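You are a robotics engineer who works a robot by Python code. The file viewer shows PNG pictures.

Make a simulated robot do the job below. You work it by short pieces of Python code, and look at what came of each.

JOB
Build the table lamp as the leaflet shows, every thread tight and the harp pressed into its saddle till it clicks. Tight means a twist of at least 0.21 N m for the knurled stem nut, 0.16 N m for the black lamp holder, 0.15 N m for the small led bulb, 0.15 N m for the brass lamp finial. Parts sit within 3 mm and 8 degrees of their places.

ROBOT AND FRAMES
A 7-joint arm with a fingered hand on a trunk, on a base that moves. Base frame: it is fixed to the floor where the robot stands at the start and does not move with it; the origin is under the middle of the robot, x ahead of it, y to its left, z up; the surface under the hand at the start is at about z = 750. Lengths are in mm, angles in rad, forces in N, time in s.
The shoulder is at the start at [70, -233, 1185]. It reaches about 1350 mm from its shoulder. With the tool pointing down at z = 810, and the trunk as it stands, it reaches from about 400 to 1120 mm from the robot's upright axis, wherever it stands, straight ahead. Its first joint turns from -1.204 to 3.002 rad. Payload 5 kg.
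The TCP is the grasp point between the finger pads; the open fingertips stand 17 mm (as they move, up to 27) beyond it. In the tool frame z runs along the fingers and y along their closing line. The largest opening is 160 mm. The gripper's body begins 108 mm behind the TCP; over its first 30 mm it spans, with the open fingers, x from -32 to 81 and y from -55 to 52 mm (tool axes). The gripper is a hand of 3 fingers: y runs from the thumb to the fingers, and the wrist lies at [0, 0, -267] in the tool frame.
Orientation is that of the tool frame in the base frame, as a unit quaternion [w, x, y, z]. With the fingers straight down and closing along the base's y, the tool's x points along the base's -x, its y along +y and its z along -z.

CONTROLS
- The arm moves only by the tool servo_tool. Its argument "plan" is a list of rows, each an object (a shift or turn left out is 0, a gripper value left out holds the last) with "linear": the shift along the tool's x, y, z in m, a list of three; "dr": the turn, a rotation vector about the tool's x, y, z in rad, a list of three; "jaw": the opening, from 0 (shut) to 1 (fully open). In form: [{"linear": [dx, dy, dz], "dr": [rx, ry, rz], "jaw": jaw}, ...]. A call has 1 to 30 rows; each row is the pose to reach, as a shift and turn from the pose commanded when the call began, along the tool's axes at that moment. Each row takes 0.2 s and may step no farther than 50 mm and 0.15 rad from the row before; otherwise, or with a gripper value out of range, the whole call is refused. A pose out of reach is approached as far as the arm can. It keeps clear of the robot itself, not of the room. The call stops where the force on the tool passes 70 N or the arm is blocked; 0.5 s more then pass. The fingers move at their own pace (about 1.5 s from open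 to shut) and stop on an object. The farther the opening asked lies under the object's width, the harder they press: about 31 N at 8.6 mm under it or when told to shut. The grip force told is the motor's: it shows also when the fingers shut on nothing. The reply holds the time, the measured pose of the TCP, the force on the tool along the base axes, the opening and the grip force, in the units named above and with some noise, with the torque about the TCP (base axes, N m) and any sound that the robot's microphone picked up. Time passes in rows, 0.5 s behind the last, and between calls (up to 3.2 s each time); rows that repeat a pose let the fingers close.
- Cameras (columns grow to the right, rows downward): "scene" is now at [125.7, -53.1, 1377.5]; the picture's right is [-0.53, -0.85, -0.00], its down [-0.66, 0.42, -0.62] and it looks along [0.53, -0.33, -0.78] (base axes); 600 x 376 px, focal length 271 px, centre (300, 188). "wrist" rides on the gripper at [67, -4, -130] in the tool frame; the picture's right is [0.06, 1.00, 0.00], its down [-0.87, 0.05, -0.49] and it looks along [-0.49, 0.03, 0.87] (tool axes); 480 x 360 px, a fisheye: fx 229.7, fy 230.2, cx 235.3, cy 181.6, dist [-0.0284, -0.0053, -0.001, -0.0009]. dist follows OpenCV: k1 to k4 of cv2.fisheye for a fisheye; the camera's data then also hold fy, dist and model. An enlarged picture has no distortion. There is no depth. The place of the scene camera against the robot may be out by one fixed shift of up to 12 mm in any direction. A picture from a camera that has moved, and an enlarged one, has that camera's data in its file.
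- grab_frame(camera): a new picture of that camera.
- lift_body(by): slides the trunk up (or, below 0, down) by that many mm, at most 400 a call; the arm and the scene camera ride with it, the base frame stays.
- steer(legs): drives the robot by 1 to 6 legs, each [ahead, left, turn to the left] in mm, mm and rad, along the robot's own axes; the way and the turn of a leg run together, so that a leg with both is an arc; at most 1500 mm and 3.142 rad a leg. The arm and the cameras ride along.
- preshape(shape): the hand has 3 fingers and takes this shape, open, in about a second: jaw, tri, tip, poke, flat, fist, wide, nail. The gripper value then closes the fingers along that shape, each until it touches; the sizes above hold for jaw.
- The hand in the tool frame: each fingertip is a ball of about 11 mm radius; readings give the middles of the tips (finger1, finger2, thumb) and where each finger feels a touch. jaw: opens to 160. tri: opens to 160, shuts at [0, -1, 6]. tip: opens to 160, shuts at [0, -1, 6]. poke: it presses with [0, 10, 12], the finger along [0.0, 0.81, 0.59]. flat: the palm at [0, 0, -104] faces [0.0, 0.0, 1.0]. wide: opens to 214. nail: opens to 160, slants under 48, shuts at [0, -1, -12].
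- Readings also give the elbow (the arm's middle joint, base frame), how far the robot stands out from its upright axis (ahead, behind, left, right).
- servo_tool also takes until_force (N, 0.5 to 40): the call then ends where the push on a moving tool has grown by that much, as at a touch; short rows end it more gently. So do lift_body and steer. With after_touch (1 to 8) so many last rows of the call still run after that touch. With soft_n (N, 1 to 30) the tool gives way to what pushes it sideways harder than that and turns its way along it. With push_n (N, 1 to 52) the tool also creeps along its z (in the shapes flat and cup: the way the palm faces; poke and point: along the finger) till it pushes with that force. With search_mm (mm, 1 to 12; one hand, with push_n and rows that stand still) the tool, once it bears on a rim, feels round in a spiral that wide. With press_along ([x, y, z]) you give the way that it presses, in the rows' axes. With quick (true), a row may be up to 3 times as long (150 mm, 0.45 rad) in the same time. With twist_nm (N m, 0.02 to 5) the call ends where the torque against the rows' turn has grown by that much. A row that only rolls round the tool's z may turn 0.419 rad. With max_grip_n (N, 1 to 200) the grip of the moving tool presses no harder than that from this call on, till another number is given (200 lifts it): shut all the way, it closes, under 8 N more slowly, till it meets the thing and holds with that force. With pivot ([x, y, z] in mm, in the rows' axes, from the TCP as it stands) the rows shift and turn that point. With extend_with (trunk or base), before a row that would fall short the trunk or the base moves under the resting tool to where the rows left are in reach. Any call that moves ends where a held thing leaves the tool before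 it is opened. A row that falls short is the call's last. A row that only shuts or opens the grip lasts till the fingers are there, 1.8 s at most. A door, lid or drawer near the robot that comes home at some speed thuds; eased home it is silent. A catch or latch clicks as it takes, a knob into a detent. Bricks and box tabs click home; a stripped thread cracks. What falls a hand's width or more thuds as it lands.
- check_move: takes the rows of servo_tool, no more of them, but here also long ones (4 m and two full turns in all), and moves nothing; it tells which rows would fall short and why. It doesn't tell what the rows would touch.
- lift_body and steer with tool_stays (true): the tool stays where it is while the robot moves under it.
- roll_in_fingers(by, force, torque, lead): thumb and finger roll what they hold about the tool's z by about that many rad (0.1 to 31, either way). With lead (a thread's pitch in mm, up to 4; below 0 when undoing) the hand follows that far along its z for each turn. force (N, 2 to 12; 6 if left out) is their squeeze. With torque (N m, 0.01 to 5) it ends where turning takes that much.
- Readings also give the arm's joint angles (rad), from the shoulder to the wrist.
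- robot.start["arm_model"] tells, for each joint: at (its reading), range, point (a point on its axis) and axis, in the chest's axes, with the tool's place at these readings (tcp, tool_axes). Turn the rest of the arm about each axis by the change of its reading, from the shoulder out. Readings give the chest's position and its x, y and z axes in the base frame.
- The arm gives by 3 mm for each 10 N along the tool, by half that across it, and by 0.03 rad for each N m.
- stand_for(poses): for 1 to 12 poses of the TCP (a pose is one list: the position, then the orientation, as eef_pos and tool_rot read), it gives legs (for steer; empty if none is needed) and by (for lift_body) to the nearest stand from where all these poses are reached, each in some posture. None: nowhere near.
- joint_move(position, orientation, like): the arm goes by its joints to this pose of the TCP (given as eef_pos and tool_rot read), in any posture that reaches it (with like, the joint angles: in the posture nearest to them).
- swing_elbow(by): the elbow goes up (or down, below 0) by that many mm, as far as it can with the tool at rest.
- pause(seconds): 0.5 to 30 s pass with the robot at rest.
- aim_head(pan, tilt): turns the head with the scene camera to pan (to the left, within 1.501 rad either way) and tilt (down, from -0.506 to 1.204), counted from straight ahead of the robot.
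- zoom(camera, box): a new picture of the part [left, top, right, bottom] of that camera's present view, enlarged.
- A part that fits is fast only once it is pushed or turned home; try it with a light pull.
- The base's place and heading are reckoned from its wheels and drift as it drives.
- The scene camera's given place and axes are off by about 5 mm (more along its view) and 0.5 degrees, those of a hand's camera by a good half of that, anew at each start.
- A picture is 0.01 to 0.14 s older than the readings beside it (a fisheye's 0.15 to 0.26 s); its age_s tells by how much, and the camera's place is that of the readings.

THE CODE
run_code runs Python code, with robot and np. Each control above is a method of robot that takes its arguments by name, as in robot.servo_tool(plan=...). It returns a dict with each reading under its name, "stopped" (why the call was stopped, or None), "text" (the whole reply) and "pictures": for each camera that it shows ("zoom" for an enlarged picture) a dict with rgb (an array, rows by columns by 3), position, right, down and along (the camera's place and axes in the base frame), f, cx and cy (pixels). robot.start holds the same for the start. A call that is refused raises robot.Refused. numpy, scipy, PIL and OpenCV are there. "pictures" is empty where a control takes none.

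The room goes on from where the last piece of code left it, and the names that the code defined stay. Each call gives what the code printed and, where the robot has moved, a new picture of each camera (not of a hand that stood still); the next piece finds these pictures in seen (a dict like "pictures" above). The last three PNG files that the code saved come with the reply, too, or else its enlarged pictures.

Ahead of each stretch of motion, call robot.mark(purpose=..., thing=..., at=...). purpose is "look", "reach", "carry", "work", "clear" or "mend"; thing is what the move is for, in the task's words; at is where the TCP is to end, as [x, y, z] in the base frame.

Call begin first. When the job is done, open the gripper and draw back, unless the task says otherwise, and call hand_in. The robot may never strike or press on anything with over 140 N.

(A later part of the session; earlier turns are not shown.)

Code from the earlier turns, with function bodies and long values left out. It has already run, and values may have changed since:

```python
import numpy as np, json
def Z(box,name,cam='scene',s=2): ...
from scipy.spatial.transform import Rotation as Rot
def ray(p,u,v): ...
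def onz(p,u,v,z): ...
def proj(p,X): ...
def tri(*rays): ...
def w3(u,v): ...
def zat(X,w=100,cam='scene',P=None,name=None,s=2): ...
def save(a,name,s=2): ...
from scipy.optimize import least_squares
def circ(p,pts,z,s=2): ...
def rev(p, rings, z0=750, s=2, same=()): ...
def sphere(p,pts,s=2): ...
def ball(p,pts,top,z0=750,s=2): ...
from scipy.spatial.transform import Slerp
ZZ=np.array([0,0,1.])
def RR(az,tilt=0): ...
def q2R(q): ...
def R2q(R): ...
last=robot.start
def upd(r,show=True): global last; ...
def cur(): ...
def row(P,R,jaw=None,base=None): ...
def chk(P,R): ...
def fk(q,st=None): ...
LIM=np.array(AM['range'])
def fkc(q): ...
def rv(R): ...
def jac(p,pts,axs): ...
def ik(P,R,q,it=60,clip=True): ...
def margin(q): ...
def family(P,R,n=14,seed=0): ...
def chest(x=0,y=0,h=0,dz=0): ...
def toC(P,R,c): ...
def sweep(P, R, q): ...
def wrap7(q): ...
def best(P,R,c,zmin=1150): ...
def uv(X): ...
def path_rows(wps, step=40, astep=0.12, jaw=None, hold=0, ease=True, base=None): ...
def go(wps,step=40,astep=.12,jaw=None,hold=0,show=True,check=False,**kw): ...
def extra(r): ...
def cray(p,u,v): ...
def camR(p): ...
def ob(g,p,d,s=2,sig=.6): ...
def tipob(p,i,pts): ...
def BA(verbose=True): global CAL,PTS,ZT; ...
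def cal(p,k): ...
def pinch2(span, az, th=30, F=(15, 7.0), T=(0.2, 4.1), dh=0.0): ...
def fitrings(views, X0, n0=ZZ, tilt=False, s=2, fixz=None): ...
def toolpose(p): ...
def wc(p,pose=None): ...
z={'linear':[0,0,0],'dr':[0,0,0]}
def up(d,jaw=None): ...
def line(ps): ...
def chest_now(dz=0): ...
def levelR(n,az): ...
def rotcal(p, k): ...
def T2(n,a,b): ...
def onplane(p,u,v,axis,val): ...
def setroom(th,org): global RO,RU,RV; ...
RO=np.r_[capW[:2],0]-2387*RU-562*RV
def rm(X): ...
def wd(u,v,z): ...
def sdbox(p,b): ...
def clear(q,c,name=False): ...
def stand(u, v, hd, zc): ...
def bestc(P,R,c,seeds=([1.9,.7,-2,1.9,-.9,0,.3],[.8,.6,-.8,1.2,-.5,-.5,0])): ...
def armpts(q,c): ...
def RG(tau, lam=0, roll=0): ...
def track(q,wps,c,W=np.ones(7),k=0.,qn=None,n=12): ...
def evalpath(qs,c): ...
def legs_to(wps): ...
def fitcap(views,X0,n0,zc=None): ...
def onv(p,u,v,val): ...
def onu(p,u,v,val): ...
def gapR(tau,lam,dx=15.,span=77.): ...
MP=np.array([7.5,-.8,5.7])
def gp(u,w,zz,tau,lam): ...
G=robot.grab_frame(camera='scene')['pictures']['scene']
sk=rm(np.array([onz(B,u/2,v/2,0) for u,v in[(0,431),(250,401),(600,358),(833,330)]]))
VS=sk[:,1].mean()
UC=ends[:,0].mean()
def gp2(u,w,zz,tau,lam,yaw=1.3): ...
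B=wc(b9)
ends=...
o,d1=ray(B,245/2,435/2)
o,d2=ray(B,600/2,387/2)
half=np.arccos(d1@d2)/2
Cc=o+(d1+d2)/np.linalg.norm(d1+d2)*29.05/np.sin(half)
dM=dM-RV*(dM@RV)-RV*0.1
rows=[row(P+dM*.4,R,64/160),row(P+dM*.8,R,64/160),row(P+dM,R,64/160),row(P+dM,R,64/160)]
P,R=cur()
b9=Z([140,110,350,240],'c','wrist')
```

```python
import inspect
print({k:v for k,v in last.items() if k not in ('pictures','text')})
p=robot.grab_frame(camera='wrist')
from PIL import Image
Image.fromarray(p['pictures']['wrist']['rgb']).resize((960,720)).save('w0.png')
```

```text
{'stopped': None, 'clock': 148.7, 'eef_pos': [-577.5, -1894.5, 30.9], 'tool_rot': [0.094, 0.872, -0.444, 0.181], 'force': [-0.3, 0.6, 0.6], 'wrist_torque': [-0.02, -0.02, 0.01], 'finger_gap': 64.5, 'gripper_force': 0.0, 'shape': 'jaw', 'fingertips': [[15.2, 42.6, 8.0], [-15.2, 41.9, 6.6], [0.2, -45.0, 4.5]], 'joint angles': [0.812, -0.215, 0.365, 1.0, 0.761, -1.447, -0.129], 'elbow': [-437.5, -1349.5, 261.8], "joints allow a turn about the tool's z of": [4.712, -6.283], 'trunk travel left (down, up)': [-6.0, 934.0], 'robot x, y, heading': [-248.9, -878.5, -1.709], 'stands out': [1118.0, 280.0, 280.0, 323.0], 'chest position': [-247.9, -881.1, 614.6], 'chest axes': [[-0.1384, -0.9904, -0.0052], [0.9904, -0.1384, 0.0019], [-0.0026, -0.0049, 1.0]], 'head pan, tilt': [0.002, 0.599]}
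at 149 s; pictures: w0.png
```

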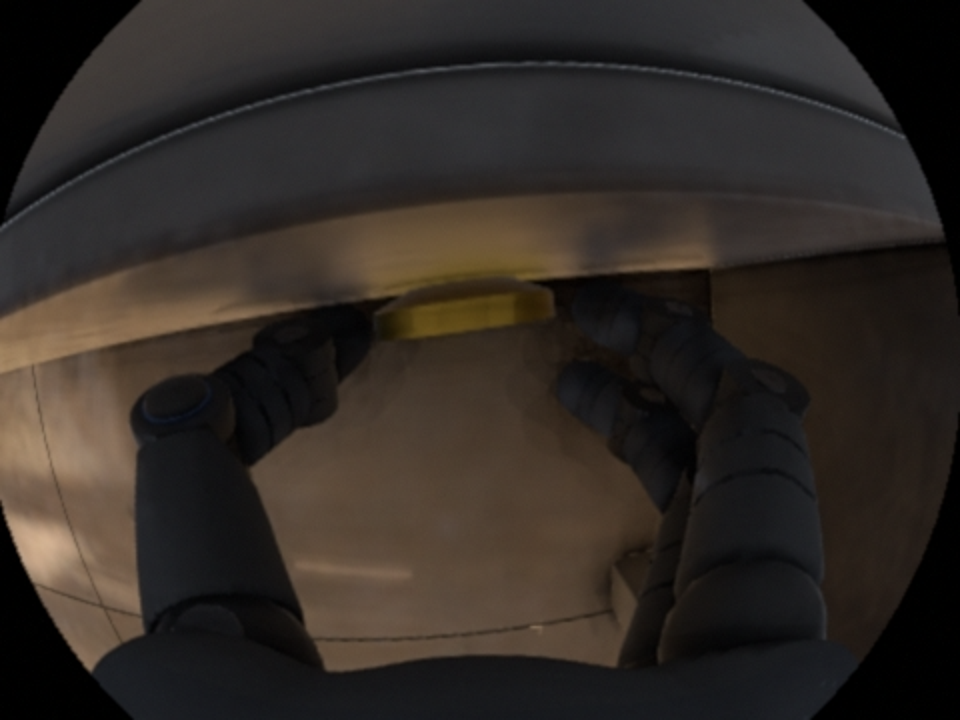

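```python
robot.mark(purpose='mend',thing='brass base cap',at=[float(v) for v in last['eef_pos']])
r=upd(robot.servo_tool(plan=[dict(z,jaw=38/160)]*3,max_grip_n=6));extra(r)
```

```text
t 150.8 stop None pos [-578.6, -1893.2, 31.5] az 306.0 tilt -23.5 roll 0.2 F [-0.1, -0.4, -0.1] T [-0.03, -0.02, 0.03] gap 49.7 grip 7.0
     {'mean force': [-0.03, 0.18, -0.04], 'fingertips': [[14.7, 37.4, 6.0], [-14.9, 31.2, 6.1], [0.2, -35.7, 4.9]], 'touch': [[12.9, 30.0, 7.2], None, [1.9, -26.5, 4.8]], 'joint angles': [0.81, -0.215, 0.363, 1.002, 0.761, -1.449, -0.131], 'elbow': [-441.8, -1347.5, 261.7], "joints allow a turn about the tool's z of": [4.712, -6.283]}
['mean force: [-0.03, 0.18, -0.04]', 'touch: [[12.9, 30.0, 7.2], -, [1.9, -26.5, 4.8]]', "joints allow a turn about the tool's z of: [4.712, -6.283]"]
at 151 s; pictures: scene, wrist
```

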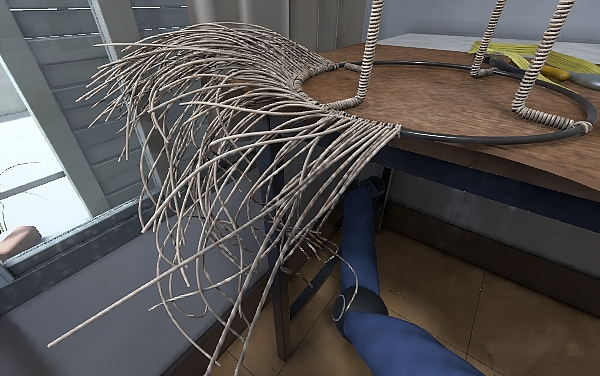

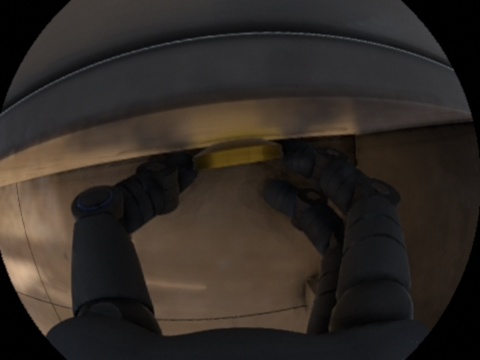

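```python
c=chest_now();q0=np.array(last['joint angles'])
P,R=cur()
mid=P+R@np.array([7.4,1.7,6.]);print('mid room',rm(mid).round(1),'w',VS-rm(mid)[1])
out=[gp(2382,20,60,23,5),gp(2375,33,120,23,6),gp(2368,34,185,24,10),gp(2355,85,240,24,20),gp(2320,200,245,23,24)]
qs=track(q0,out,c);print(evalpath(qs,c),qs[-1].round(2))
def RT(lam,yaw=0):
    # thickness grasp: y along -v, hand leaning toward -u by lam, camera on the far side
    l=np.radians(lam);zt=-np.cos(l)*ZZ+np.sin(l)*RU;yt=-RV;xt=np.cross(yt,zt)
    return Rot.from_rotvec(ZZ*np.radians(yaw)).as_matrix()@np.stack([xt,yt,zt],1)
res=[]
for u in (2100,2180,2260,2320):
  for v in (150,230,300):
    for lam in (10,18):
      w=VS-v
      q1=track(qs[-1],[gp(u,w,130,23,lam+4),gp(u,w,29.5,23,lam)],c,n=6)
      e1=evalpath(q1,c)
      for l2 in (25,40):
        R2=RT(l2);P2=wd(u,v,29.5)-R2[:,2]*24
        q2=track(q1[-1],[(P2+[0,0,40],R2),(P2,R2)],c,n=6)
        print(u,v,lam,l2,e1,evalpath(q2,c),q2[-1].round(2))
```

```text
mid room [2386.4  574.4   29. ] w 15.32218110843337
(0.13, (27, 'bar'), (45, 'tray')) [ 0.52  0.17 -0.12  1.85  0.94 -1.87 -0.01]
2100 150 10 25 (-0.07, (-35, 'self'), (-35, 'self')) (0.02, (-35, 'self'), (-35, 'self')) [ 0.02  0.74 -0.59  2.27  0.86 -1.81  2.13]
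2100 150 10 40 (-0.07, (-35, 'self'), (-35, 'self')) (0.02, (-52, 'self'), (-52, 'self')) [ 0.54  1.06 -1.42  2.3   0.6  -1.65  2.96]
2100 150 18 25 (0.08, (-52, 'self'), (-52, 'self')) (0.12, (-52, 'self'), (-52, 'self')) [ 0.05  0.76 -0.63  2.26  0.91 -1.81  2.11]
2100 150 18 40 (0.08, (-52, 'self'), (-52, 'self')) (-0.44, (-52, 'self'), (-52, 'self')) [-0.08  0.04 -0.24  2.26  1.78 -1.06  0.53]
2100 230 10 25 (-0.0, (-37, 'self'), (-37, 'self')) (0.06, (-37, 'self'), (-37, 'self')) [ 0.26  0.72 -0.84  2.18  0.88 -1.87  2.25]
2100 230 10 40 (-0.0, (-37, 'self'), (-37, 'self')) (0.1, (-48, 'self'), (-48, 'self')) [ 0.72  0.9  -1.57  2.22  0.72 -1.75  2.9 ]
2100 230 18 25 (0.11, (-52, 'self'), (-52, 'self')) (0.05, (-52, 'self'), (-52, 'self')) [ 0.3   0.74 -0.9   2.18  0.95 -1.88  2.23]
2100 230 18 40 (0.11, (-52, 'self'), (-52, 'self')) (-0.19, (-52, 'self'), (-52, 'self')) [ 0.81  0.9  -1.68  2.21  0.83 -1.76  2.86]
2100 300 10 25 (0.04, (-37, 'self'), (-37, 'self')) (0.02, (-37, 'self'), (-37, 'self')) [ 0.44  0.66 -1.02  2.09  0.94 -1.92  2.28]
2100 300 10 40 (0.04, (-37, 'self'), (-37, 'self')) (0.12, (-38, 'self'), (-38, 'self')) [ 0.83  0.77 -1.65  2.12  0.85 -1.83  2.81]
2100 300 18 25 (0.12, (-52, 'self'), (-52, 'self')) (0.0, (-52, 'self'), (-52, 'self')) [ 0.49  0.68 -1.09  2.09  1.02 -1.93  2.25]
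2100 300 18 40 (0.12, (-52, 'self'), (-52, 'self')) (-0.15, (-52, 'self'), (-52, 'self')) [ 0.92  0.75 -1.77  2.12  0.98 -1.84  2.77]
2180 150 10 25 (-0.09, (-13, 'self'), (-13, 'self')) (0.02, (-13, 'self'), (-13, 'self')) [ 0.09  0.67 -0.5   2.12  1.07 -1.82  1.78]
2180 150 10 40 (-0.09, (-13, 'self'), (-13, 'self')) (-0.17, (-52, 'self'), (-52, 'self')) [ 0.38  0.95 -1.16  2.17  1.19 -1.6   2.21]
2180 150 18 25 (0.07, (-52, 'self'), (-52, 'self')) (0.11, (-52, 'self'), (-52, 'self')) [ 0.11  0.69 -0.54  2.12  1.12 -1.82  1.77]
2180 150 18 40 (0.07, (-52, 'self'), (-52, 'self')) (-0.06, (-72, 'self'), (-72, 'self')) [ 0.02 -0.25  0.14  2.16  1.35 -1.05  0.49]
2180 230 10 25 (-0.02, (-17, 'self'), (-17, 'self')) (0.07, (-17, 'self'), (-17, 'self')) [ 0.29  0.67 -0.74  2.05  1.08 -1.86  1.91]
2180 230 10 40 (-0.02, (-17, 'self'), (-17, 'self')) (-0.03, (-44, 'self'), (-44, 'self')) [ 0.62  0.87 -1.38  2.09  1.13 -1.69  2.36]
2180 230 18 25 (0.12, (-52, 'self'), (-52, 'self')) (0.06, (-52, 'self'), (-52, 'self')) [ 0.32  0.69 -0.79  2.04  1.15 -1.87  1.89]
2180 230 18 40 (0.12, (-52, 'self'), (-52, 'self')) (-0.25, (-52, 'self'), (-52, 'self')) [ 0.08 -0.11 -0.12  2.06  1.58 -1.02  0.57]
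2180 300 10 25 (0.04, (-17, 'self'), (-17, 'self')) (0.04, (-17, 'self'), (-17, 'self')) [ 0.45  0.62 -0.91  1.95  1.13 -1.9   1.96]
2180 300 10 40 (0.04, (-17, 'self'), (-17, 'self')) (-0.09, (-31, 'self'), (-31, 'self')) [ 0.77  0.76 -1.51  2.    1.18 -1.77  2.36]
2180 300 18 25 (0.13, (-52, 'self'), (-52, 'self')) (0.02, (-52, 'self'), (-52, 'self')) [ 0.49  0.64 -0.97  1.95  1.21 -1.92  1.93]
2180 300 18 40 (0.13, (-52, 'self'), (-52, 'self')) (-0.29, (-52, 'self'), (-52, 'self')) [ 0.16 -0.11 -0.24  1.95  1.65 -0.99  0.63]
2260 150 10 25 (-0.07, (7, 'floor'), (7, 'floor')) (0.04, (3, 'floor'), (3, 'floor')) [ 0.18  0.6  -0.42  1.96  1.23 -1.82  1.47]
2260 150 10 40 (-0.07, (7, 'floor'), (7, 'floor')) (-0.16, (-52, 'self'), (-52, 'self')) [ 0.1  -0.03  0.07  2.02  1.37 -1.18  0.65]
2260 150 18 25 (0.08, (-18, 'self'), (-18, 'self')) (0.1, (-18, 'self'), (-18, 'self')) [ 0.2   0.62 -0.45  1.95  1.29 -1.83  1.45]
2260 150 18 40 (0.08, (-18, 'self'), (-18, 'self')) (-0.13, (-52, 'self'), (-52, 'self')) [ 0.34 -0.53  0.64  2.04  0.99 -0.95  0.3 ]
2260 230 10 25 (-0.0, (12, 'floor'), (12, 'floor')) (0.08, (9, 'floor'), (9, 'floor')) [ 0.34  0.59 -0.63  1.88  1.26 -1.85  1.59]
2260 230 10 40 (-0.0, (12, 'floor'), (12, 'floor')) (-0.18, (-49, 'self'), (-49, 'self')) [ 0.17 -0.05 -0.06  1.93  1.48 -1.11  0.67]
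2260 230 18 25 (0.13, (-24, 'self'), (-24, 'self')) (0.06, (-24, 'self'), (-24, 'self')) [ 0.37  0.61 -0.68  1.87  1.32 -1.87  1.56]
2260 230 18 40 (0.13, (-24, 'self'), (-24, 'self')) (-0.13, (-52, 'self'), (-52, 'self')) [ 0.31 -0.53  0.47  1.96  1.07 -0.86  0.4 ]
2260 300 10 25 (0.06, (20, 'floor'), (20, 'floor')) (0.05, (17, 'floor'), (17, 'floor')) [ 0.48  0.55 -0.79  1.79  1.3  -1.88  1.63]
2260 300 10 40 (0.06, (20, 'floor'), (20, 'floor')) (-0.1, (-52, 'self'), (-52, 'self')) [ 0.24 -0.17 -0.05  1.84  1.43 -1.    0.68]
2260 300 18 25 (0.13, (-25, 'self'), (-25, 'self')) (0.03, (-25, 'self'), (-25, 'self')) [ 0.52  0.57 -0.85  1.78  1.38 -1.9   1.6 ]
2260 300 18 40 (0.13, (-25, 'self'), (-25, 'self')) (-0.12, (-52, 'self'), (-52, 'self')) [ 0.31 -0.51  0.34  1.87  1.12 -0.79  0.49]
2320 150 10 25 (-0.03, (27, 'floor'), (27, 'floor')) (0.08, (19, 'floor'), (19, 'floor')) [ 0.26  0.53 -0.35  1.81  1.35 -1.81  1.23]
2320 150 10 40 (-0.03, (27, 'floor'), (27, 'floor')) (-0.01, (-44, 'self'), (-44, 'self')) [ 0.38 -0.41  0.6   1.93  1.01 -0.98  0.38]
2320 150 18 25 (0.11, (21, 'floor'), (21, 'floor')) (0.06, (14, 'floor'), (14, 'floor')) [ 0.28  0.56 -0.39  1.81  1.41 -1.82  1.21]
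2320 150 18 40 (0.11, (21, 'floor'), (21, 'floor')) (-0.16, (-2, 'self'), (-2, 'self')) [ 0.55 -0.56  0.88  1.94  0.89 -0.89  0.22]
2320 230 10 25 (0.03, (34, 'floor'), (34, 'floor')) (0.08, (26, 'floor'), (26, 'floor')) [ 0.4   0.53 -0.55  1.73  1.38 -1.83  1.33]
2320 230 10 40 (0.03, (34, 'floor'), (34, 'floor')) (-0.01, (-46, 'self'), (-46, 'self')) [ 0.37 -0.41  0.45  1.85  1.08 -0.9   0.47]
2320 230 18 25 (0.13, (21, 'self'), (21, 'self')) (0.0, (20, 'self'), (20, 'self')) [ 0.43  0.55 -0.6   1.72  1.46 -1.85  1.3 ]
2320 230 18 40 (0.13, (21, 'self'), (21, 'self')) (-0.17, (-6, 'self'), (-6, 'self')) [ 0.5  -0.57  0.71  1.86  0.94 -0.8   0.33]
2320 300 10 25 (0.09, (43, 'floor'), (43, 'floor')) (0.02, (30, 'tray'), (30, 'tray')) [ 0.52  0.49 -0.69  1.63  1.45 -1.85  1.36]
2320 300 10 40 (0.09, (43, 'floor'), (43, 'floor')) (-0.04, (-35, 'self'), (-35, 'self')) [ 0.4  -0.44  0.38  1.76  1.1  -0.82  0.53]
2320 300 18 25 (0.13, (21, 'self'), (21, 'self')) (-0.13, (21, 'self'), (21, 'self')) [ 0.55  0.51 -0.75  1.62  1.52 -1.88  1.33]
2320 300 18 40 (0.13, (21, 'self'), (21, 'self')) (-0.18, (-8, 'self'), (-8, 'self')) [ 0.49 -0.57  0.59  1.78  0.99 -0.73  0.42]
at 151 s; pictures: none, as the robot has not moved
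```

```python
pz=Z([170,100,310,205],'z1','wrist',s=1)
print(pz['rgb'].shape,pz['f'])
im=pz['rgb'].astype(float);im=np.clip((im/255)**0.6*300,0,255).astype('uint8');Image.fromarray(im).resize((960,int(960*im.shape[0]/im.shape[1])),Image.LANCZOS).save('z1.png')
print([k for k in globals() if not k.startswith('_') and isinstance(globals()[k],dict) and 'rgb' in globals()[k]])
print(LIM)
```

```text
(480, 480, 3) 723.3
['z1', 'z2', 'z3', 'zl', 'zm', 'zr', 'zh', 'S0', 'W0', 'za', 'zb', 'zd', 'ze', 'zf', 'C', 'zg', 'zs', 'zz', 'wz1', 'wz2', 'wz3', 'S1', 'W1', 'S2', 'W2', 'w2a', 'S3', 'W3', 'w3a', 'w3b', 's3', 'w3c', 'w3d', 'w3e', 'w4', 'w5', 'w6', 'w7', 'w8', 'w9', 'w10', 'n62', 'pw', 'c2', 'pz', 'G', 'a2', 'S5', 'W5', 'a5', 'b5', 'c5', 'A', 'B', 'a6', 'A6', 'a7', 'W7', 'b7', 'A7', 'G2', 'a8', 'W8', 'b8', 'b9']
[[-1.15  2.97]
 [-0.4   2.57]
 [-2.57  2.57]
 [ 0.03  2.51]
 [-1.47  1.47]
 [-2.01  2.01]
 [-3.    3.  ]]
at 151 s; pictures: z1.png
```

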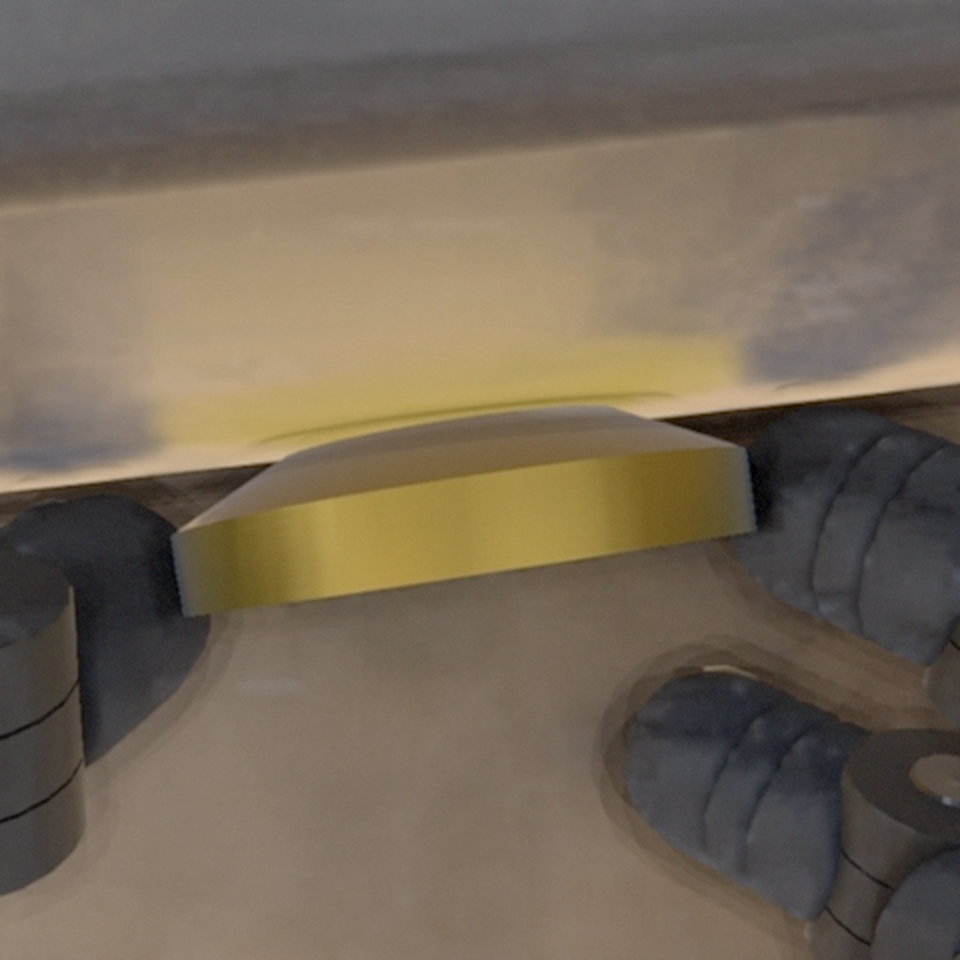

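```python
cz=wc(pz) if False else pz
# cap pose in the hand from the zoom
P,R=cur()
def wz(p,pose=None):
    # zoom picture of the wrist camera -> posed from reading + calibration
    P,R=pose or cur()
    return p
print([k for k in pz if k!='rgb'])
print(CAL)
def yawR(psi): return Rot.from_rotvec(ZZ*np.radians(psi)).as_matrix()
def sp(u,v,zz,tau,lam,psi):
    R=yawR(psi)@gapR(tau,lam);return wd(u,v,zz)-R@MP,R
res=[]
for u in (2290,2330,2370):
  for v in (120,200,280):
    for psi in (-30,-15,0,15):
     for lam in (12,17):
      q1=track(qs[-1],[sp(u,v,130,23,lam+4,psi),sp(u,v,29.5,23,lam,psi)],c,n=4)
      e1=evalpath(q1[1:],c)
      for l2 in (20,28):
        R2=RT(l2,psi);P2=wd(u,v,29.5)-R2[:,2]*24
        q2=track(q1[-1],[(P2+[0,0,20],R2),(P2,R2)],c,n=4);e2=evalpath(q2,c)
        res.append((min(e1[0],e2[0]),min(e1[1][0],e2[1][0]),u,v,psi,lam,l2,q1[-1].round(2),q2[-1].round(2)))
res=[r for r in res if r[1]>15];res.sort(key=lambda r:-r[0])
for r in res[:12]:print(r)
```

```text
['position', 'right', 'down', 'along', 'f', 'cx', 'cy', 'age_s']
{'wp': array([-0.76, -1.92, -1.33]), 'wr': array([-0.02,  3.28,  1.46]), 'sp': array([ 0.66, -2.4 ,  3.05]), 'sr': array([-2.99,  1.22, -0.  ]), 'sh': array([ 4.92, -1.98, -1.99]), 'od': array([0.07, 1.39, 6.22])}
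(0.07, 24, 2290, 280, 15, 17, 20, array([ 0.37, -0.09,  0.37,  1.72,  0.92, -1.81, -0.71]), array([ 0.41,  0.45, -0.49,  1.73,  1.36, -1.9 ,  1.06]))
(0.06, 36, 2370, 280, -30, 17, 20, array([ 0.38, -0.03,  0.19,  1.64,  0.99, -1.45,  0.1 ]), array([ 0.56,  0.43, -0.53,  1.48,  0.91, -1.9 ,  2.17]))
(0.05, 18, 2330, 120, 0, 17, 20, array([ 0.34,  0.  ,  0.54,  1.76,  1.  , -1.82, -0.71]), array([ 0.28,  0.56, -0.3 ,  1.77,  1.37, -1.92,  1.16]))
(0.04, 27, 2330, 200, 0, 12, 20, array([ 0.36,  0.02,  0.39,  1.69,  0.98, -1.84, -0.53]), array([ 0.39,  0.54, -0.46,  1.7 ,  1.37, -1.92,  1.26]))
(0.03, 24, 2330, 200, 0, 17, 20, array([ 0.36, -0.05,  0.45,  1.73,  0.98, -1.74, -0.62]), array([ 0.41,  0.55, -0.5 ,  1.69,  1.41, -1.94,  1.24]))
(0.03, 27, 2330, 200, 15, 17, 20, array([ 0.4 , -0.03,  0.5 ,  1.67,  0.9 , -1.86, -0.81]), array([ 0.34,  0.43, -0.28,  1.72,  1.36, -1.88,  0.87]))
(0.03, 34, 2330, 280, 0, 12, 20, array([ 0.41, -0.04,  0.32,  1.64,  0.97, -1.76, -0.45]), array([ 0.53,  0.49, -0.63,  1.6 ,  1.43, -1.94,  1.3 ]))
(0.03, 43, 2370, 200, 15, 17, 20, array([ 0.48, -0.02,  0.55,  1.57,  0.87, -1.82, -0.83]), array([ 0.4 ,  0.4 , -0.24,  1.6 ,  1.43, -1.86,  0.72]))
(0.02, 22, 2290, 280, 0, 12, 20, array([ 0.34, -0.03,  0.25,  1.73,  1.  , -1.79, -0.41]), array([ 0.48,  0.53, -0.67,  1.7 ,  1.35, -1.95,  1.46]))
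(0.02, 41, 2330, 280, 15, 12, 20, array([ 0.45, -0.02,  0.37,  1.58,  0.88, -1.86, -0.65]), array([ 0.44,  0.39, -0.41,  1.63,  1.39, -1.87,  0.93]))
(0.02, 38, 2330, 280, 15, 17, 20, array([ 0.44, -0.09,  0.43,  1.62,  0.89, -1.78, -0.74]), array([ 0.46,  0.41, -0.44,  1.62,  1.44, -1.89,  0.9 ]))
(0.02, 36, 2370, 120, 0, 12, 20, array([ 0.41,  0.07,  0.52,  1.62,  0.96, -1.87, -0.64]), array([ 0.34,  0.52, -0.26,  1.66,  1.4 , -1.9 ,  1.03]))
at 151 s; pictures: none, as the robot has not moved
```

```python
res=[]
out=[gp(2382,20,60,23,5),gp(2375,33,120,23,6),gp(2368,34,185,24,10),gp(2362,85,240,24,18),gp(2360,190,240,23,20)]
qs=track(q0,out,c);print(evalpath(qs,c),qs[-1].round(2))
for u in (2360,2385):
  for v in (200,260,310):
    for psi in (-50,-35,-20,0):
     for lam in (12,17):
      q1=track(qs[-1],[sp(u,v,130,23,lam+2,psi),sp(u,v,29.5,23,lam,psi)],c,n=4)
      e1=evalpath(q1[1:],c)
      for l2 in (28,36):
        R2=RT(l2,psi);P2=wd(u,v,29.5)-R2[:,2]*24
        Ra=sp(u,v,29.5,23,lam,psi)[1]
        Rm=Slerp([0,1],Rot.from_matrix([Ra,R2]))(.5).as_matrix()
        # lean the half-way pose toward the robot
        zt=Rm[:,2];want=-np.cos(np.radians(32))*ZZ+np.sin(np.radians(32))*(np.cos(.3)*RU+np.sin(.3)*RV);ax=np.cross(zt,want);Rm=Rot.from_rotvec(ax).as_matrix()@Rm
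        q2=track(q1[-1],[(wd(u,v,29.5)-Rm[:,2]*50,Rm),(P2,R2)],c,n=4);e2=evalpath(q2,c)
        res.append((min(e1[0],e2[0]),min(e1[1][0],e2[1][0]),u,v,psi,lam,l2,q1[-1].round(2),q2[-1].round(2)))
res=[r for r in res if r[1]>15];res.sort(key=lambda r:-r[0])
for r in res[:12]:print(r)
```

```text
(0.12, (27, 'bar'), (44, 'tray')) [ 0.59  0.12 -0.04  1.71  0.92 -1.88 -0.06]
(0.09, 34, 2385, 310, 0, 12, 36, array([ 0.53, -0.07,  0.4 ,  1.48,  0.9 , -1.67, -0.45]), array([ 0.49, -0.27,  0.3 ,  1.58,  1.22, -0.95,  0.59]))
(0.08, 34, 2385, 310, 0, 17, 36, array([ 0.52, -0.13,  0.46,  1.53,  0.87, -1.57, -0.51]), array([ 0.51, -0.31,  0.36,  1.58,  1.2 , -0.91,  0.56]))
(0.07, 20, 2385, 200, 0, 12, 36, array([ 0.47,  0.01,  0.48,  1.56,  0.91, -1.78, -0.55]), array([ 0.44, -0.22,  0.4 ,  1.71,  1.21, -1.05,  0.47]))
(0.07, 26, 2385, 260, 0, 12, 36, array([ 0.5 , -0.03,  0.43,  1.52,  0.91, -1.72, -0.49]), array([ 0.46, -0.24,  0.33,  1.64,  1.22, -1.  ,  0.54]))
(0.04, 21, 2385, 200, 0, 17, 36, array([ 0.47, -0.06,  0.54,  1.6 ,  0.9 , -1.68, -0.63]), array([ 0.45, -0.25,  0.45,  1.71,  1.2 , -1.03,  0.44]))
(0.04, 48, 2385, 310, -20, 17, 36, array([ 0.46, -0.11,  0.32,  1.58,  0.93, -1.43, -0.13]), array([ 0.57, -0.26,  0.23,  1.42,  1.43, -0.77,  0.84]))
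(0.03, 27, 2385, 260, 0, 17, 36, array([ 0.5 , -0.1 ,  0.49,  1.57,  0.89, -1.62, -0.56]), array([ 0.48, -0.27,  0.38,  1.65,  1.2 , -0.97,  0.51]))
(0.03, 48, 2385, 310, -20, 12, 36, array([ 0.48, -0.07,  0.3 ,  1.53,  0.99, -1.53, -0.13]), array([ 0.57, -0.24,  0.21,  1.42,  1.44, -0.79,  0.84]))
(0.02, 44, 2385, 260, -20, 17, 36, array([ 0.44, -0.09,  0.37,  1.62,  0.95, -1.48, -0.21]), array([ 0.53, -0.22,  0.25,  1.5 ,  1.44, -0.82,  0.77]))
(0.0, 47, 2385, 260, -20, 12, 36, array([ 0.45, -0.04,  0.34,  1.58,  1.01, -1.58, -0.19]), array([ 0.52, -0.19,  0.21,  1.5 ,  1.46, -0.85,  0.79]))
(0.0, 49, 2385, 310, 0, 17, 28, array([ 0.52, -0.13,  0.46,  1.53,  0.87, -1.57, -0.51]), array([ 0.59, -0.22,  0.31,  1.48,  1.46, -1.03,  0.4 ]))
(-0.02, 20, 2360, 310, 0, 12, 36, array([ 0.48, -0.07,  0.36,  1.54,  0.92, -1.7 , -0.43]), array([ 0.43, -0.2 ,  0.15,  1.62,  1.32, -1.03,  0.64]))
at 151 s; pictures: none, as the robot has not moved
```

```python
def touches():
    t=last.get('touch');f=np.array(last['fingertips'])
    return t,f
tgt=sp(2385,310,40,23,14,0)
robot.mark(purpose='mend',thing='brass base cap',at=[float(v) for v in tgt[0]])
r=go([gp(2385,17,45,23,4.5)],step=10,check=True);extra(r)
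t=last.get('touch')
assert t and t[0] is not None and t[2] is not None and last['finger_gap']>47
pz=Z([170,100,310,205],'z1','wrist',s=2)
```

```text
t 151.8 stop None pos [-579.2, -1893.4, 49.0] az 304.8 tilt -23.6 roll 1.0 F [0.0, -0.5, -2.2] T [-0.02, -0.01, 0.01] gap 49.7 grip 6.3
     {'fingertips': [[14.7, 37.4, 6.0], [-14.9, 31.2, 6.1], [0.2, -35.7, 4.9]], 'touch': [[12.4, 29.6, 5.7], None, [2.3, -26.8, 6.0]], 'joint angles': [0.806, -0.208, 0.325, 1.033, 0.791, -1.47, -0.12], 'elbow': [-445.9, -1345.0, 259.5], "joints allow a turn about the tool's z of": [4.712, -6.283]}
['touch: [[12.4, 29.6, 5.7], -, [2.3, -26.8, 6.0]]', "joints allow a turn about the tool's z of: [4.712, -6.283]"]
at 152 s; pictures: scene, wrist, z1.png
```

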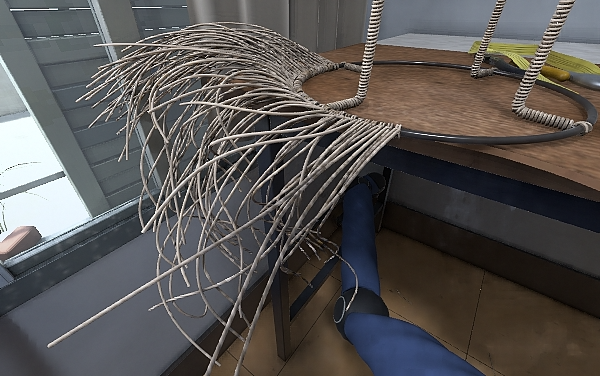

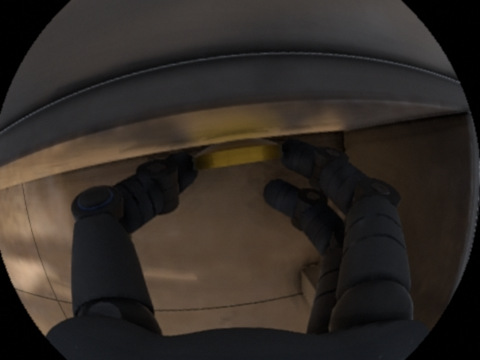

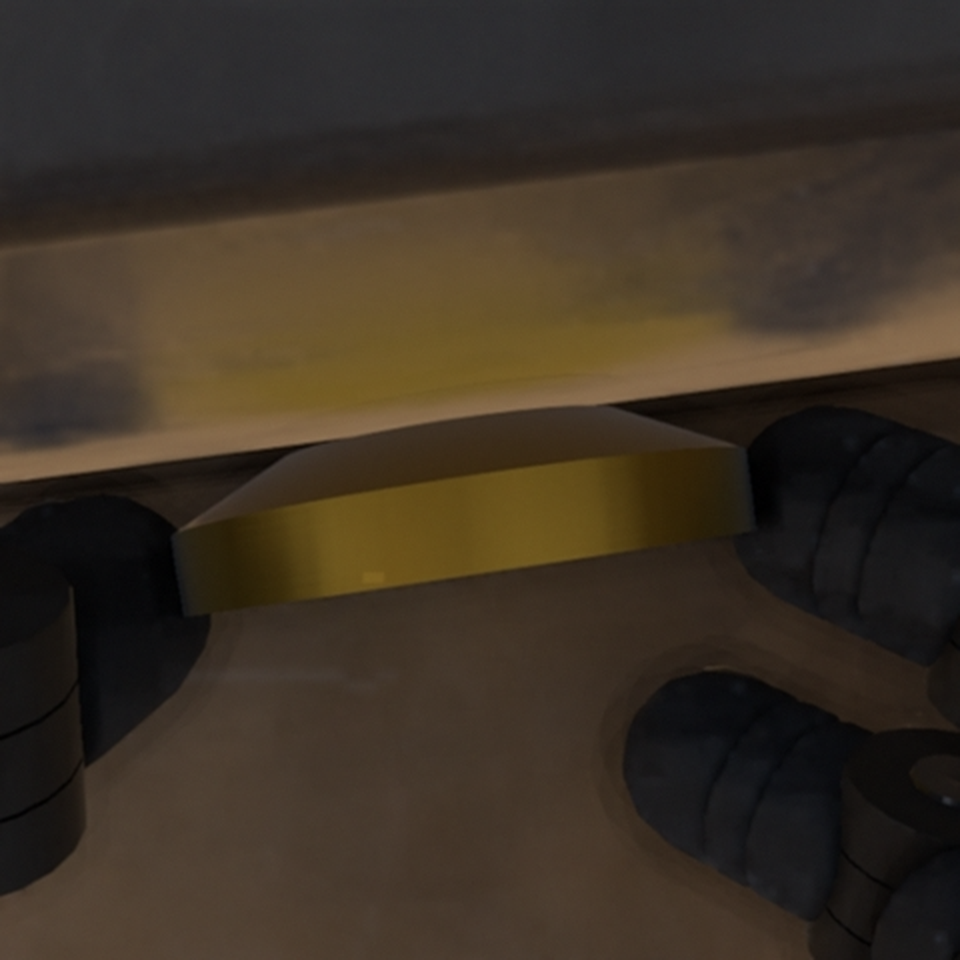

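```python
wps=[gp(2376,32,120,23,6),gp(2368,35,185,24,10),gp(2362,80,238,24,17),gp(2364,190,238,23,19),sp(2380,320,140,23,16,0),sp(2385,310,42,23,14,0)]
print(evalpath(track(np.array(last['joint angles']),wps,chest_now()),chest_now()))
r=go(wps,step=26,check=True);extra(r)
pz=Z([170,100,310,205],'z1','wrist',s=2)
```

```text
(0.11, (37, 'rleg'), (44, 'tray'))
t 156.8 stop None pos [-768.7, -1704.4, 43.9] az 304.5 tilt -25.3 roll 9.9 F [0.2, -0.3, -0.7] T [0.02, 0.03, 0.0] gap 49.6 grip 6.0
     {'fingertips': [[15.1, 38.0, 7.0], [-14.9, 31.2, 6.1], [0.2, -35.7, 4.9]], 'touch': [[13.1, 29.4, 5.6], None, [1.5, -27.6, 4.7]], 'joint angles': [0.511, -0.072, 0.38, 1.534, 0.867, -1.663, -0.408], 'elbow': [-503.5, -1220.5, 143.8], "joints allow a turn about the tool's z of": [3.84, -4.363]}
['touch: [[13.1, 29.4, 5.6], -, [1.5, -27.6, 4.7]]', "joints allow a turn about the tool's z of: [3.84, -4.363]"]
at 157 s; pictures: scene, wrist, z1.png
```

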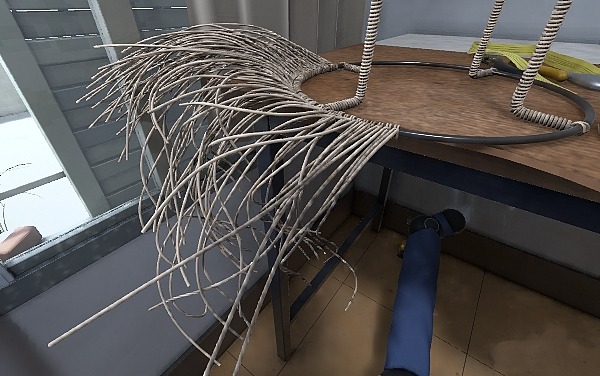

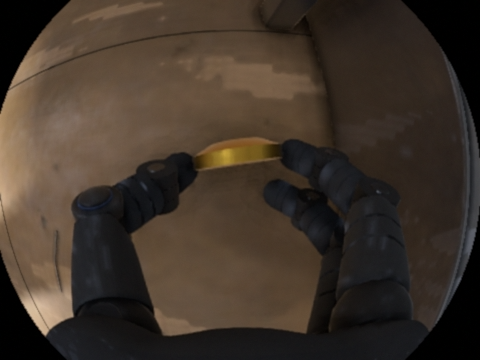

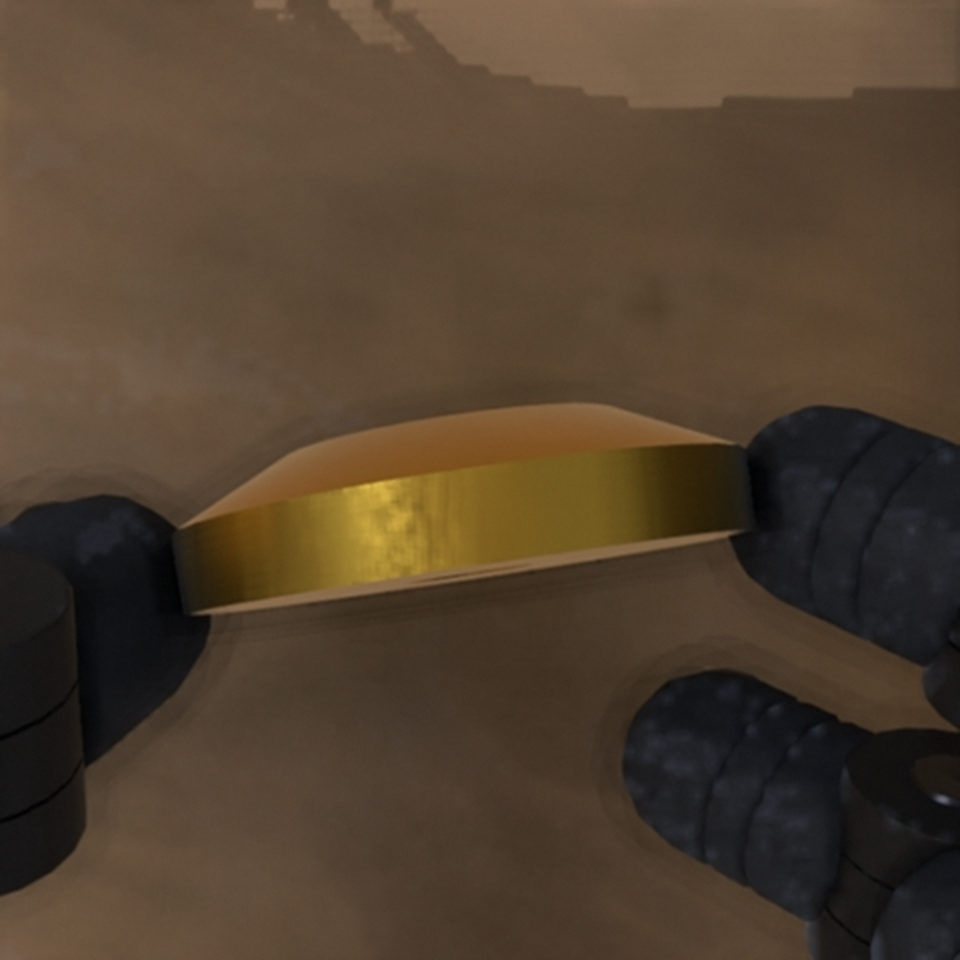

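```python
from scipy import ndimage as ndi
def edges(p,x,y0,y1,k=1.0):
    im=ndi.gaussian_filter(p['rgb'].astype(float),(k*.6,k*1.2,0))
    col=im[y0:y1,x];g=np.linalg.norm(np.gradient(col,axis=0),axis=1)
    out=[]
    for i in range(1,len(g)-1):
        if g[i]>g[i-1] and g[i]>=g[i+1] and g[i]>3:
            d=(g[i-1]-g[i+1])/(2*(g[i-1]-2*g[i]+g[i+1]));out.append((round(y0+i+d,1),round(g[i],1)))
    return out
for x in (105,125,150,175,215,240,265,290,315,340,360):
    print(x,edges(pz,x,190,315))
print(pz['cx'],pz['cy'],pz['position'],last['eef_pos'])
```

```text
105 [(np.float64(252.7), np.float64(21.9)), (np.float64(258.8), np.float64(31.0)), (np.float64(303.7), np.float64(42.0)), (np.float64(306.7), np.float64(37.2))]
125 [(np.float64(239.1), np.float64(22.4)), (np.float64(243.0), np.float64(5.2)), (np.float64(253.5), np.float64(10.2)), (np.float64(300.3), np.float64(39.6)), (np.float64(304.4), np.float64(33.4))]
150 [(np.float64(207.7), np.float64(3.4)), (np.float64(218.9), np.float64(3.8)), (np.float64(223.7), np.float64(26.3)), (np.float64(227.7), np.float64(4.5)), (np.float64(232.0), np.float64(3.2)), (np.float64(247.9), np.float64(5.0)), (np.float64(296.1), np.float64(21.9)), (np.float64(301.2), np.float64(36.2))]
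175 [(np.float64(216.5), np.float64(20.0)), (np.float64(243.0), np.float64(35.7)), (np.float64(256.1), np.float64(3.5)), (np.float64(269.0), np.float64(3.9)), (np.float64(291.9), np.float64(9.5)), (np.float64(297.9), np.float64(45.1)), (np.float64(300.7), np.float64(3.4))]
215 [(np.float64(208.6), np.float64(22.1)), (np.float64(236.2), np.float64(17.4)), (np.float64(257.0), np.float64(4.2)), (np.float64(285.7), np.float64(9.2)), (np.float64(288.1), np.float64(15.6)), (np.float64(292.3), np.float64(36.1))]
240 [(np.float64(204.9), np.float64(25.5)), (np.float64(232.4), np.float64(9.6)), (np.float64(281.7), np.float64(13.6)), (np.float64(284.5), np.float64(13.0)), (np.float64(288.6), np.float64(36.9))]
265 [(np.float64(202.2), np.float64(26.9)), (np.float64(229.1), np.float64(3.8)), (np.float64(278.1), np.float64(16.1)), (np.float64(281.2), np.float64(3.2)), (np.float64(284.5), np.float64(39.1)), (np.float64(294.0), np.float64(3.0))]
290 [(np.float64(201.0), np.float64(25.6)), (np.float64(225.8), np.float64(3.8)), (np.float64(274.7), np.float64(15.1)), (np.float64(280.6), np.float64(37.5))]
315 [(np.float64(205.6), np.float64(23.9)), (np.float64(209.2), np.float64(4.4)), (np.float64(213.1), np.float64(3.2)), (np.float64(223.4), np.float64(15.0)), (np.float64(271.1), np.float64(22.5)), (np.float64(276.5), np.float64(33.8))]
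340 [(np.float64(213.0), np.float64(27.3)), (np.float64(216.1), np.float64(5.3)), (np.float64(221.8), np.float64(39.1)), (np.float64(267.8), np.float64(44.6)), (np.float64(272.3), np.float64(34.7))]
360 [(np.float64(218.7), np.float64(24.6)), (np.float64(221.4), np.float64(45.5)), (np.float64(265.3), np.float64(45.3)), (np.float64(268.7), np.float64(31.2)), (np.float64(272.0), np.float64(3.7))]
222.6 341.8 [ -743.4 -1692.4   185.5] [-768.7, -1704.4, 43.9]
at 157 s; pictures: none, as the robot has not moved
```

```python
def ringpts(C,n,d,h,m=1440):
    a=np.cross(n,[.3,.5,.8]);a/=np.linalg.norm(a);b=np.cross(n,a);t=np.linspace(0,2*np.pi,m)
    return C+n*h+d/2*(np.outer(np.cos(t),a)+np.outer(np.sin(t),b))
def pdist(poly,pts):
    A=poly[:-1];B=poly[1:]-A;out=[]
    for q in pts:
        t=np.clip(((q-A)*B).sum(1)/np.maximum((B*B).sum(1),1e-12),0,1);D=A+t[:,None]*B-q;dd=np.hypot(*D.T);i=dd.argmin()
        out.append(dd[i]*np.sign(B[i,0]*D[i,1]-B[i,1]*D[i,0]))
    return out
def fitp(views,X0,n0,extra_f=None,nx=0,x0=()):
    # views: [(pic,[(diam,height,pixels(1x)) ...])]; diam/height may be functions of extra params
    n0=np.array(n0,float);n0/=np.linalg.norm(n0);a=np.cross(n0,[.3,.5,.8]);a/=np.linalg.norm(a);b=np.cross(n0,a)
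    def N(x):n=n0+x[3]*a+x[4]*b;return n/np.linalg.norm(n)
    def f(x):
        out=[];n=N(x)
        for p,rings in views:
            for d,h,pts in rings:
                d=d(x[5:]) if callable(d) else d;h=h(x[5:]) if callable(h) else h
                out+=pdist(np.array(proj(p,ringpts(x[:3],n,d,h,360))),np.array(pts,float))
        if extra_f:out+=list(extra_f(x[:3],n,x[5:]))
        return out
    r=least_squares(f,np.r_[X0,0,0,x0],x_scale=np.r_[1,1,1,.02,.02,np.ones(len(x0))]);return r.x[:3],N(r.x),r.x[5:],round(float(np.abs(r.fun).max()),2)
P,R=cur();pc=wc(pz)
flat=[(105,303.7),(125,300.3),(150,296.1),(175,291.9),(215,285.6),(240,281.7),(265,278.1),(290,274.7),(315,271.1),(340,267.8),(360,265.3),(125,304.4),(150,301.2),(175,297.9),(215,292.3),(240,288.6),(265,284.5),(290,280.6),(315,276.5),(340,272.3),(92.5,307),(377,265)]
upr=[(105,258.8),(125,253.5),(150,247.9),(175,243),(215,236.2),(240,232.4),(265,229.1),(290,225.8),(315,223.4),(340,221.8),(86.5,267),(374,224)]
top=[(175,216.5),(215,208.6),(240,204.9),(265,202.2),(290,201),(150,223.7)]
for s in (-1,1):
    nt=np.array([.9,-.18,.39+0.05*s])
    C,n,xx,e=fitp([(pc,[(58.1,0,flat),(58.1,lambda x:x[0],upr),(lambda x:x[1],lambda x:x[2],top)])],P+R@np.array([3.5,1.5,4]),R@nt,x0=(7.2,34,13.3))
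    print('tool',(R.T@(C-P)).round(1),(R.T@n).round(3),xx.round(1),e,'elev of dome axis',np.degrees(np.arcsin(n[2])).round(2),'room',rm(C).round(1))
print(R.T@(pc['position']-P), np.array(pz['along'])@R, pc['along']@R)
```

```text
tool [  61.9   -3.7 -141.7] [ 0.98 -0.21  0.03] [   1.4 -256.7  -29.1] 6.39 elev of dome axis 20.59 room [2351.5  299.   195.5]
tool [6.6 2.  4. ] [ 0.87 -0.2   0.44] [ 8.  34.9 13.9] 0.32 elev of dome axis -3.5 room [2385.5  304.8   43.5]
[  69.28   -4.9  -130.21] [-0.49  0.03  0.87] [-0.49  0.03  0.87]
at 157 s; pictures: none, as the robot has not moved
```

```python
P,R=cur()
Ct=R.T@(C+4*n-P);nt=R.T@n
ax=np.cross(n,ZZ);ax/=np.linalg.norm(ax)
Rn=Rot.from_rotvec(ax*np.radians(2.7)).as_matrix()@R
print('elev',np.degrees(np.arcsin((Rn@nt)[2])))
Cw=P+R@Ct
def at(zc): return np.array([Cw[0],Cw[1],zc])-Rn@Ct
robot.mark(purpose='mend',thing='brass base cap',at=[float(v) for v in at(29)])
r=go([(at(33),Rn)],step=4,hold=0)
P1,R1=cur()
rows=[row(P1-[0,0,.6*k],R1) for k in range(1,13)]
r=upd(robot.servo_tool(plan=rows,until_force=1.5));extra(r)
r=upd(robot.pause(seconds=.6));extra(r)
P,R=cur();print('centre z',(P+R@Ct)[2],'elev',np.degrees(np.arcsin((R@nt)[2])))
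pz=Z([170,100,310,205],'z1','wrist',s=2)
```

```text
elev -0.8017058913816382
t 157.9 stop None pos [-768.6, -1707.6, 33.4] az 304.2 tilt -27.9 roll 9.4 F [0.2, 0.8, -0.5] T [0.02, 0.0, -0.01] gap 49.6 grip 5.4
     {'fingertips': [[15.1, 38.0, 7.0], [-14.9, 31.2, 6.1], [0.2, -35.7, 4.9]], 'touch': [[12.8, 29.6, 6.0], None, [1.9, -27.4, 4.7]], 'joint angles': [0.534, -0.126, 0.48, 1.525, 0.838, -1.632, -0.466], 'elbow': [-477.2, -1232.2, 153.1], "joints allow a turn about the tool's z of": [4.014, -4.363]}
t 159.8 stop stopped in row 7: the force on the tool changed by as much as was asked; the commanded pose now lies on the row's line, as far along as the tool got pos [-767.0, -1706.9, 28.9] az 304.2 tilt -27.9 roll 9.4 F [-0.1, 0.2, 0.9] T [0.0, 0.0, 0.01] gap 49.6 grip 6.3
     {'fingertips': [[15.1, 38.0, 7.0], [-14.9, 31.2, 6.1], [0.2, -35.7, 4.9]], 'touch': [[12.5, 29.8, 5.8], None, [2.4, -27.2, 5.4]], 'joint angles': [0.534, -0.131, 0.489, 1.522, 0.834, -1.623, -0.469], 'elbow': [-478.3, -1232.7, 149.9], "joints allow a turn about the tool's z of": [4.014, -4.363], 'stopped in row 7': "the force on the tool changed by as much as was asked; the commanded pose now lies on the row's line, as far along as the tool got"}
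['touch: [[12.5, 29.8, 5.8], -, [2.4, -27.2, 5.4]]', "joints allow a turn about the tool's z of: [4.014, -4.363]", "stopped in row 7: the force on the tool changed by as much as was asked; the commanded pose now lies on the row's line, as far along as the tool got"]
t 160.4 stop None pos [-767.0, -1706.9, 29.0] az 304.2 tilt -27.9 roll 9.4 F [0.0, 0.8, 0.0] T [-0.02, 0.01, -0.01] gap 49.6 grip 6.1
     {'mean force': [0.21, 0.3, 0.18], 'fingertips': [[15.1, 38.0, 7.0], [-14.9, 31.2, 6.1], [0.2, -35.7, 4.9]], 'touch': [[12.6, 30.3, 5.9], None, [2.4, -26.8, 5.0]], 'joint angles': [0.534, -0.131, 0.489, 1.522, 0.834, -1.623, -0.469], 'elbow': [-478.3, -1232.7, 149.9]}
['mean force: [0.21, 0.3, 0.18]', 'touch: [[12.6, 30.3, 5.9], -, [2.4, -26.8, 5.0]]']
centre z 28.843809942771333 elev -0.9038359241480385
at 160 s; pictures: scene, wrist, z1.png
```

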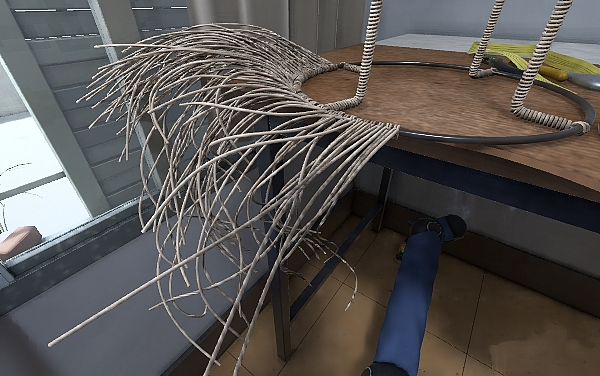

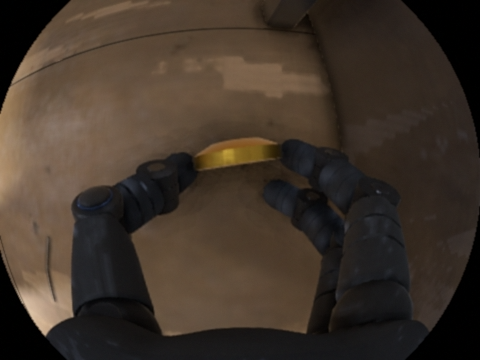

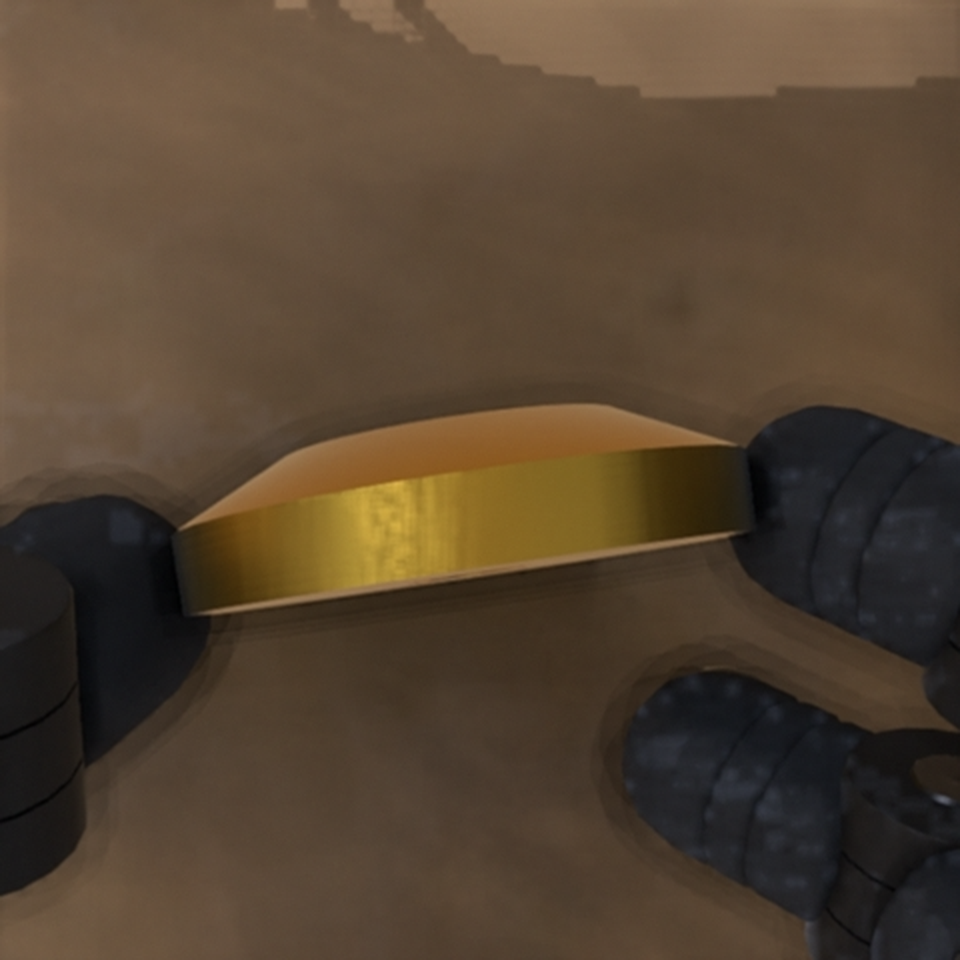

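```python
r=upd(robot.servo_tool(plan=[dict(z,jaw=52/160),dict(z,jaw=58/160),dict(z,jaw=66/160),dict(z,jaw=66/160)]));extra(r)
pz=Z([170,100,310,205],'z1','wrist',s=2)
```

```text
t 162.2 stop None pos [-767.0, -1707.0, 28.9] az 304.2 tilt -27.9 roll 9.4 F [-0.1, 0.2, 0.1] T [0.0, 0.0, 0.02] gap 65.3 grip 0.1
     {'mean force': [0.02, 0.23, 0.32], 'fingertips': [[14.9, 43.4, 5.8], [-15.0, 43.2, 7.1], [-0.1, -44.7, 4.7]], 'joint angles': [0.534, -0.131, 0.489, 1.522, 0.834, -1.623, -0.469], 'elbow': [-474.9, -1230.9, 153.1], "joints allow a turn about the tool's z of": [4.014, -4.363]}
['mean force: [0.02, 0.23, 0.32]', "joints allow a turn about the tool's z of: [4.014, -4.363]"]
at 162 s; pictures: scene, wrist, z1.png
```

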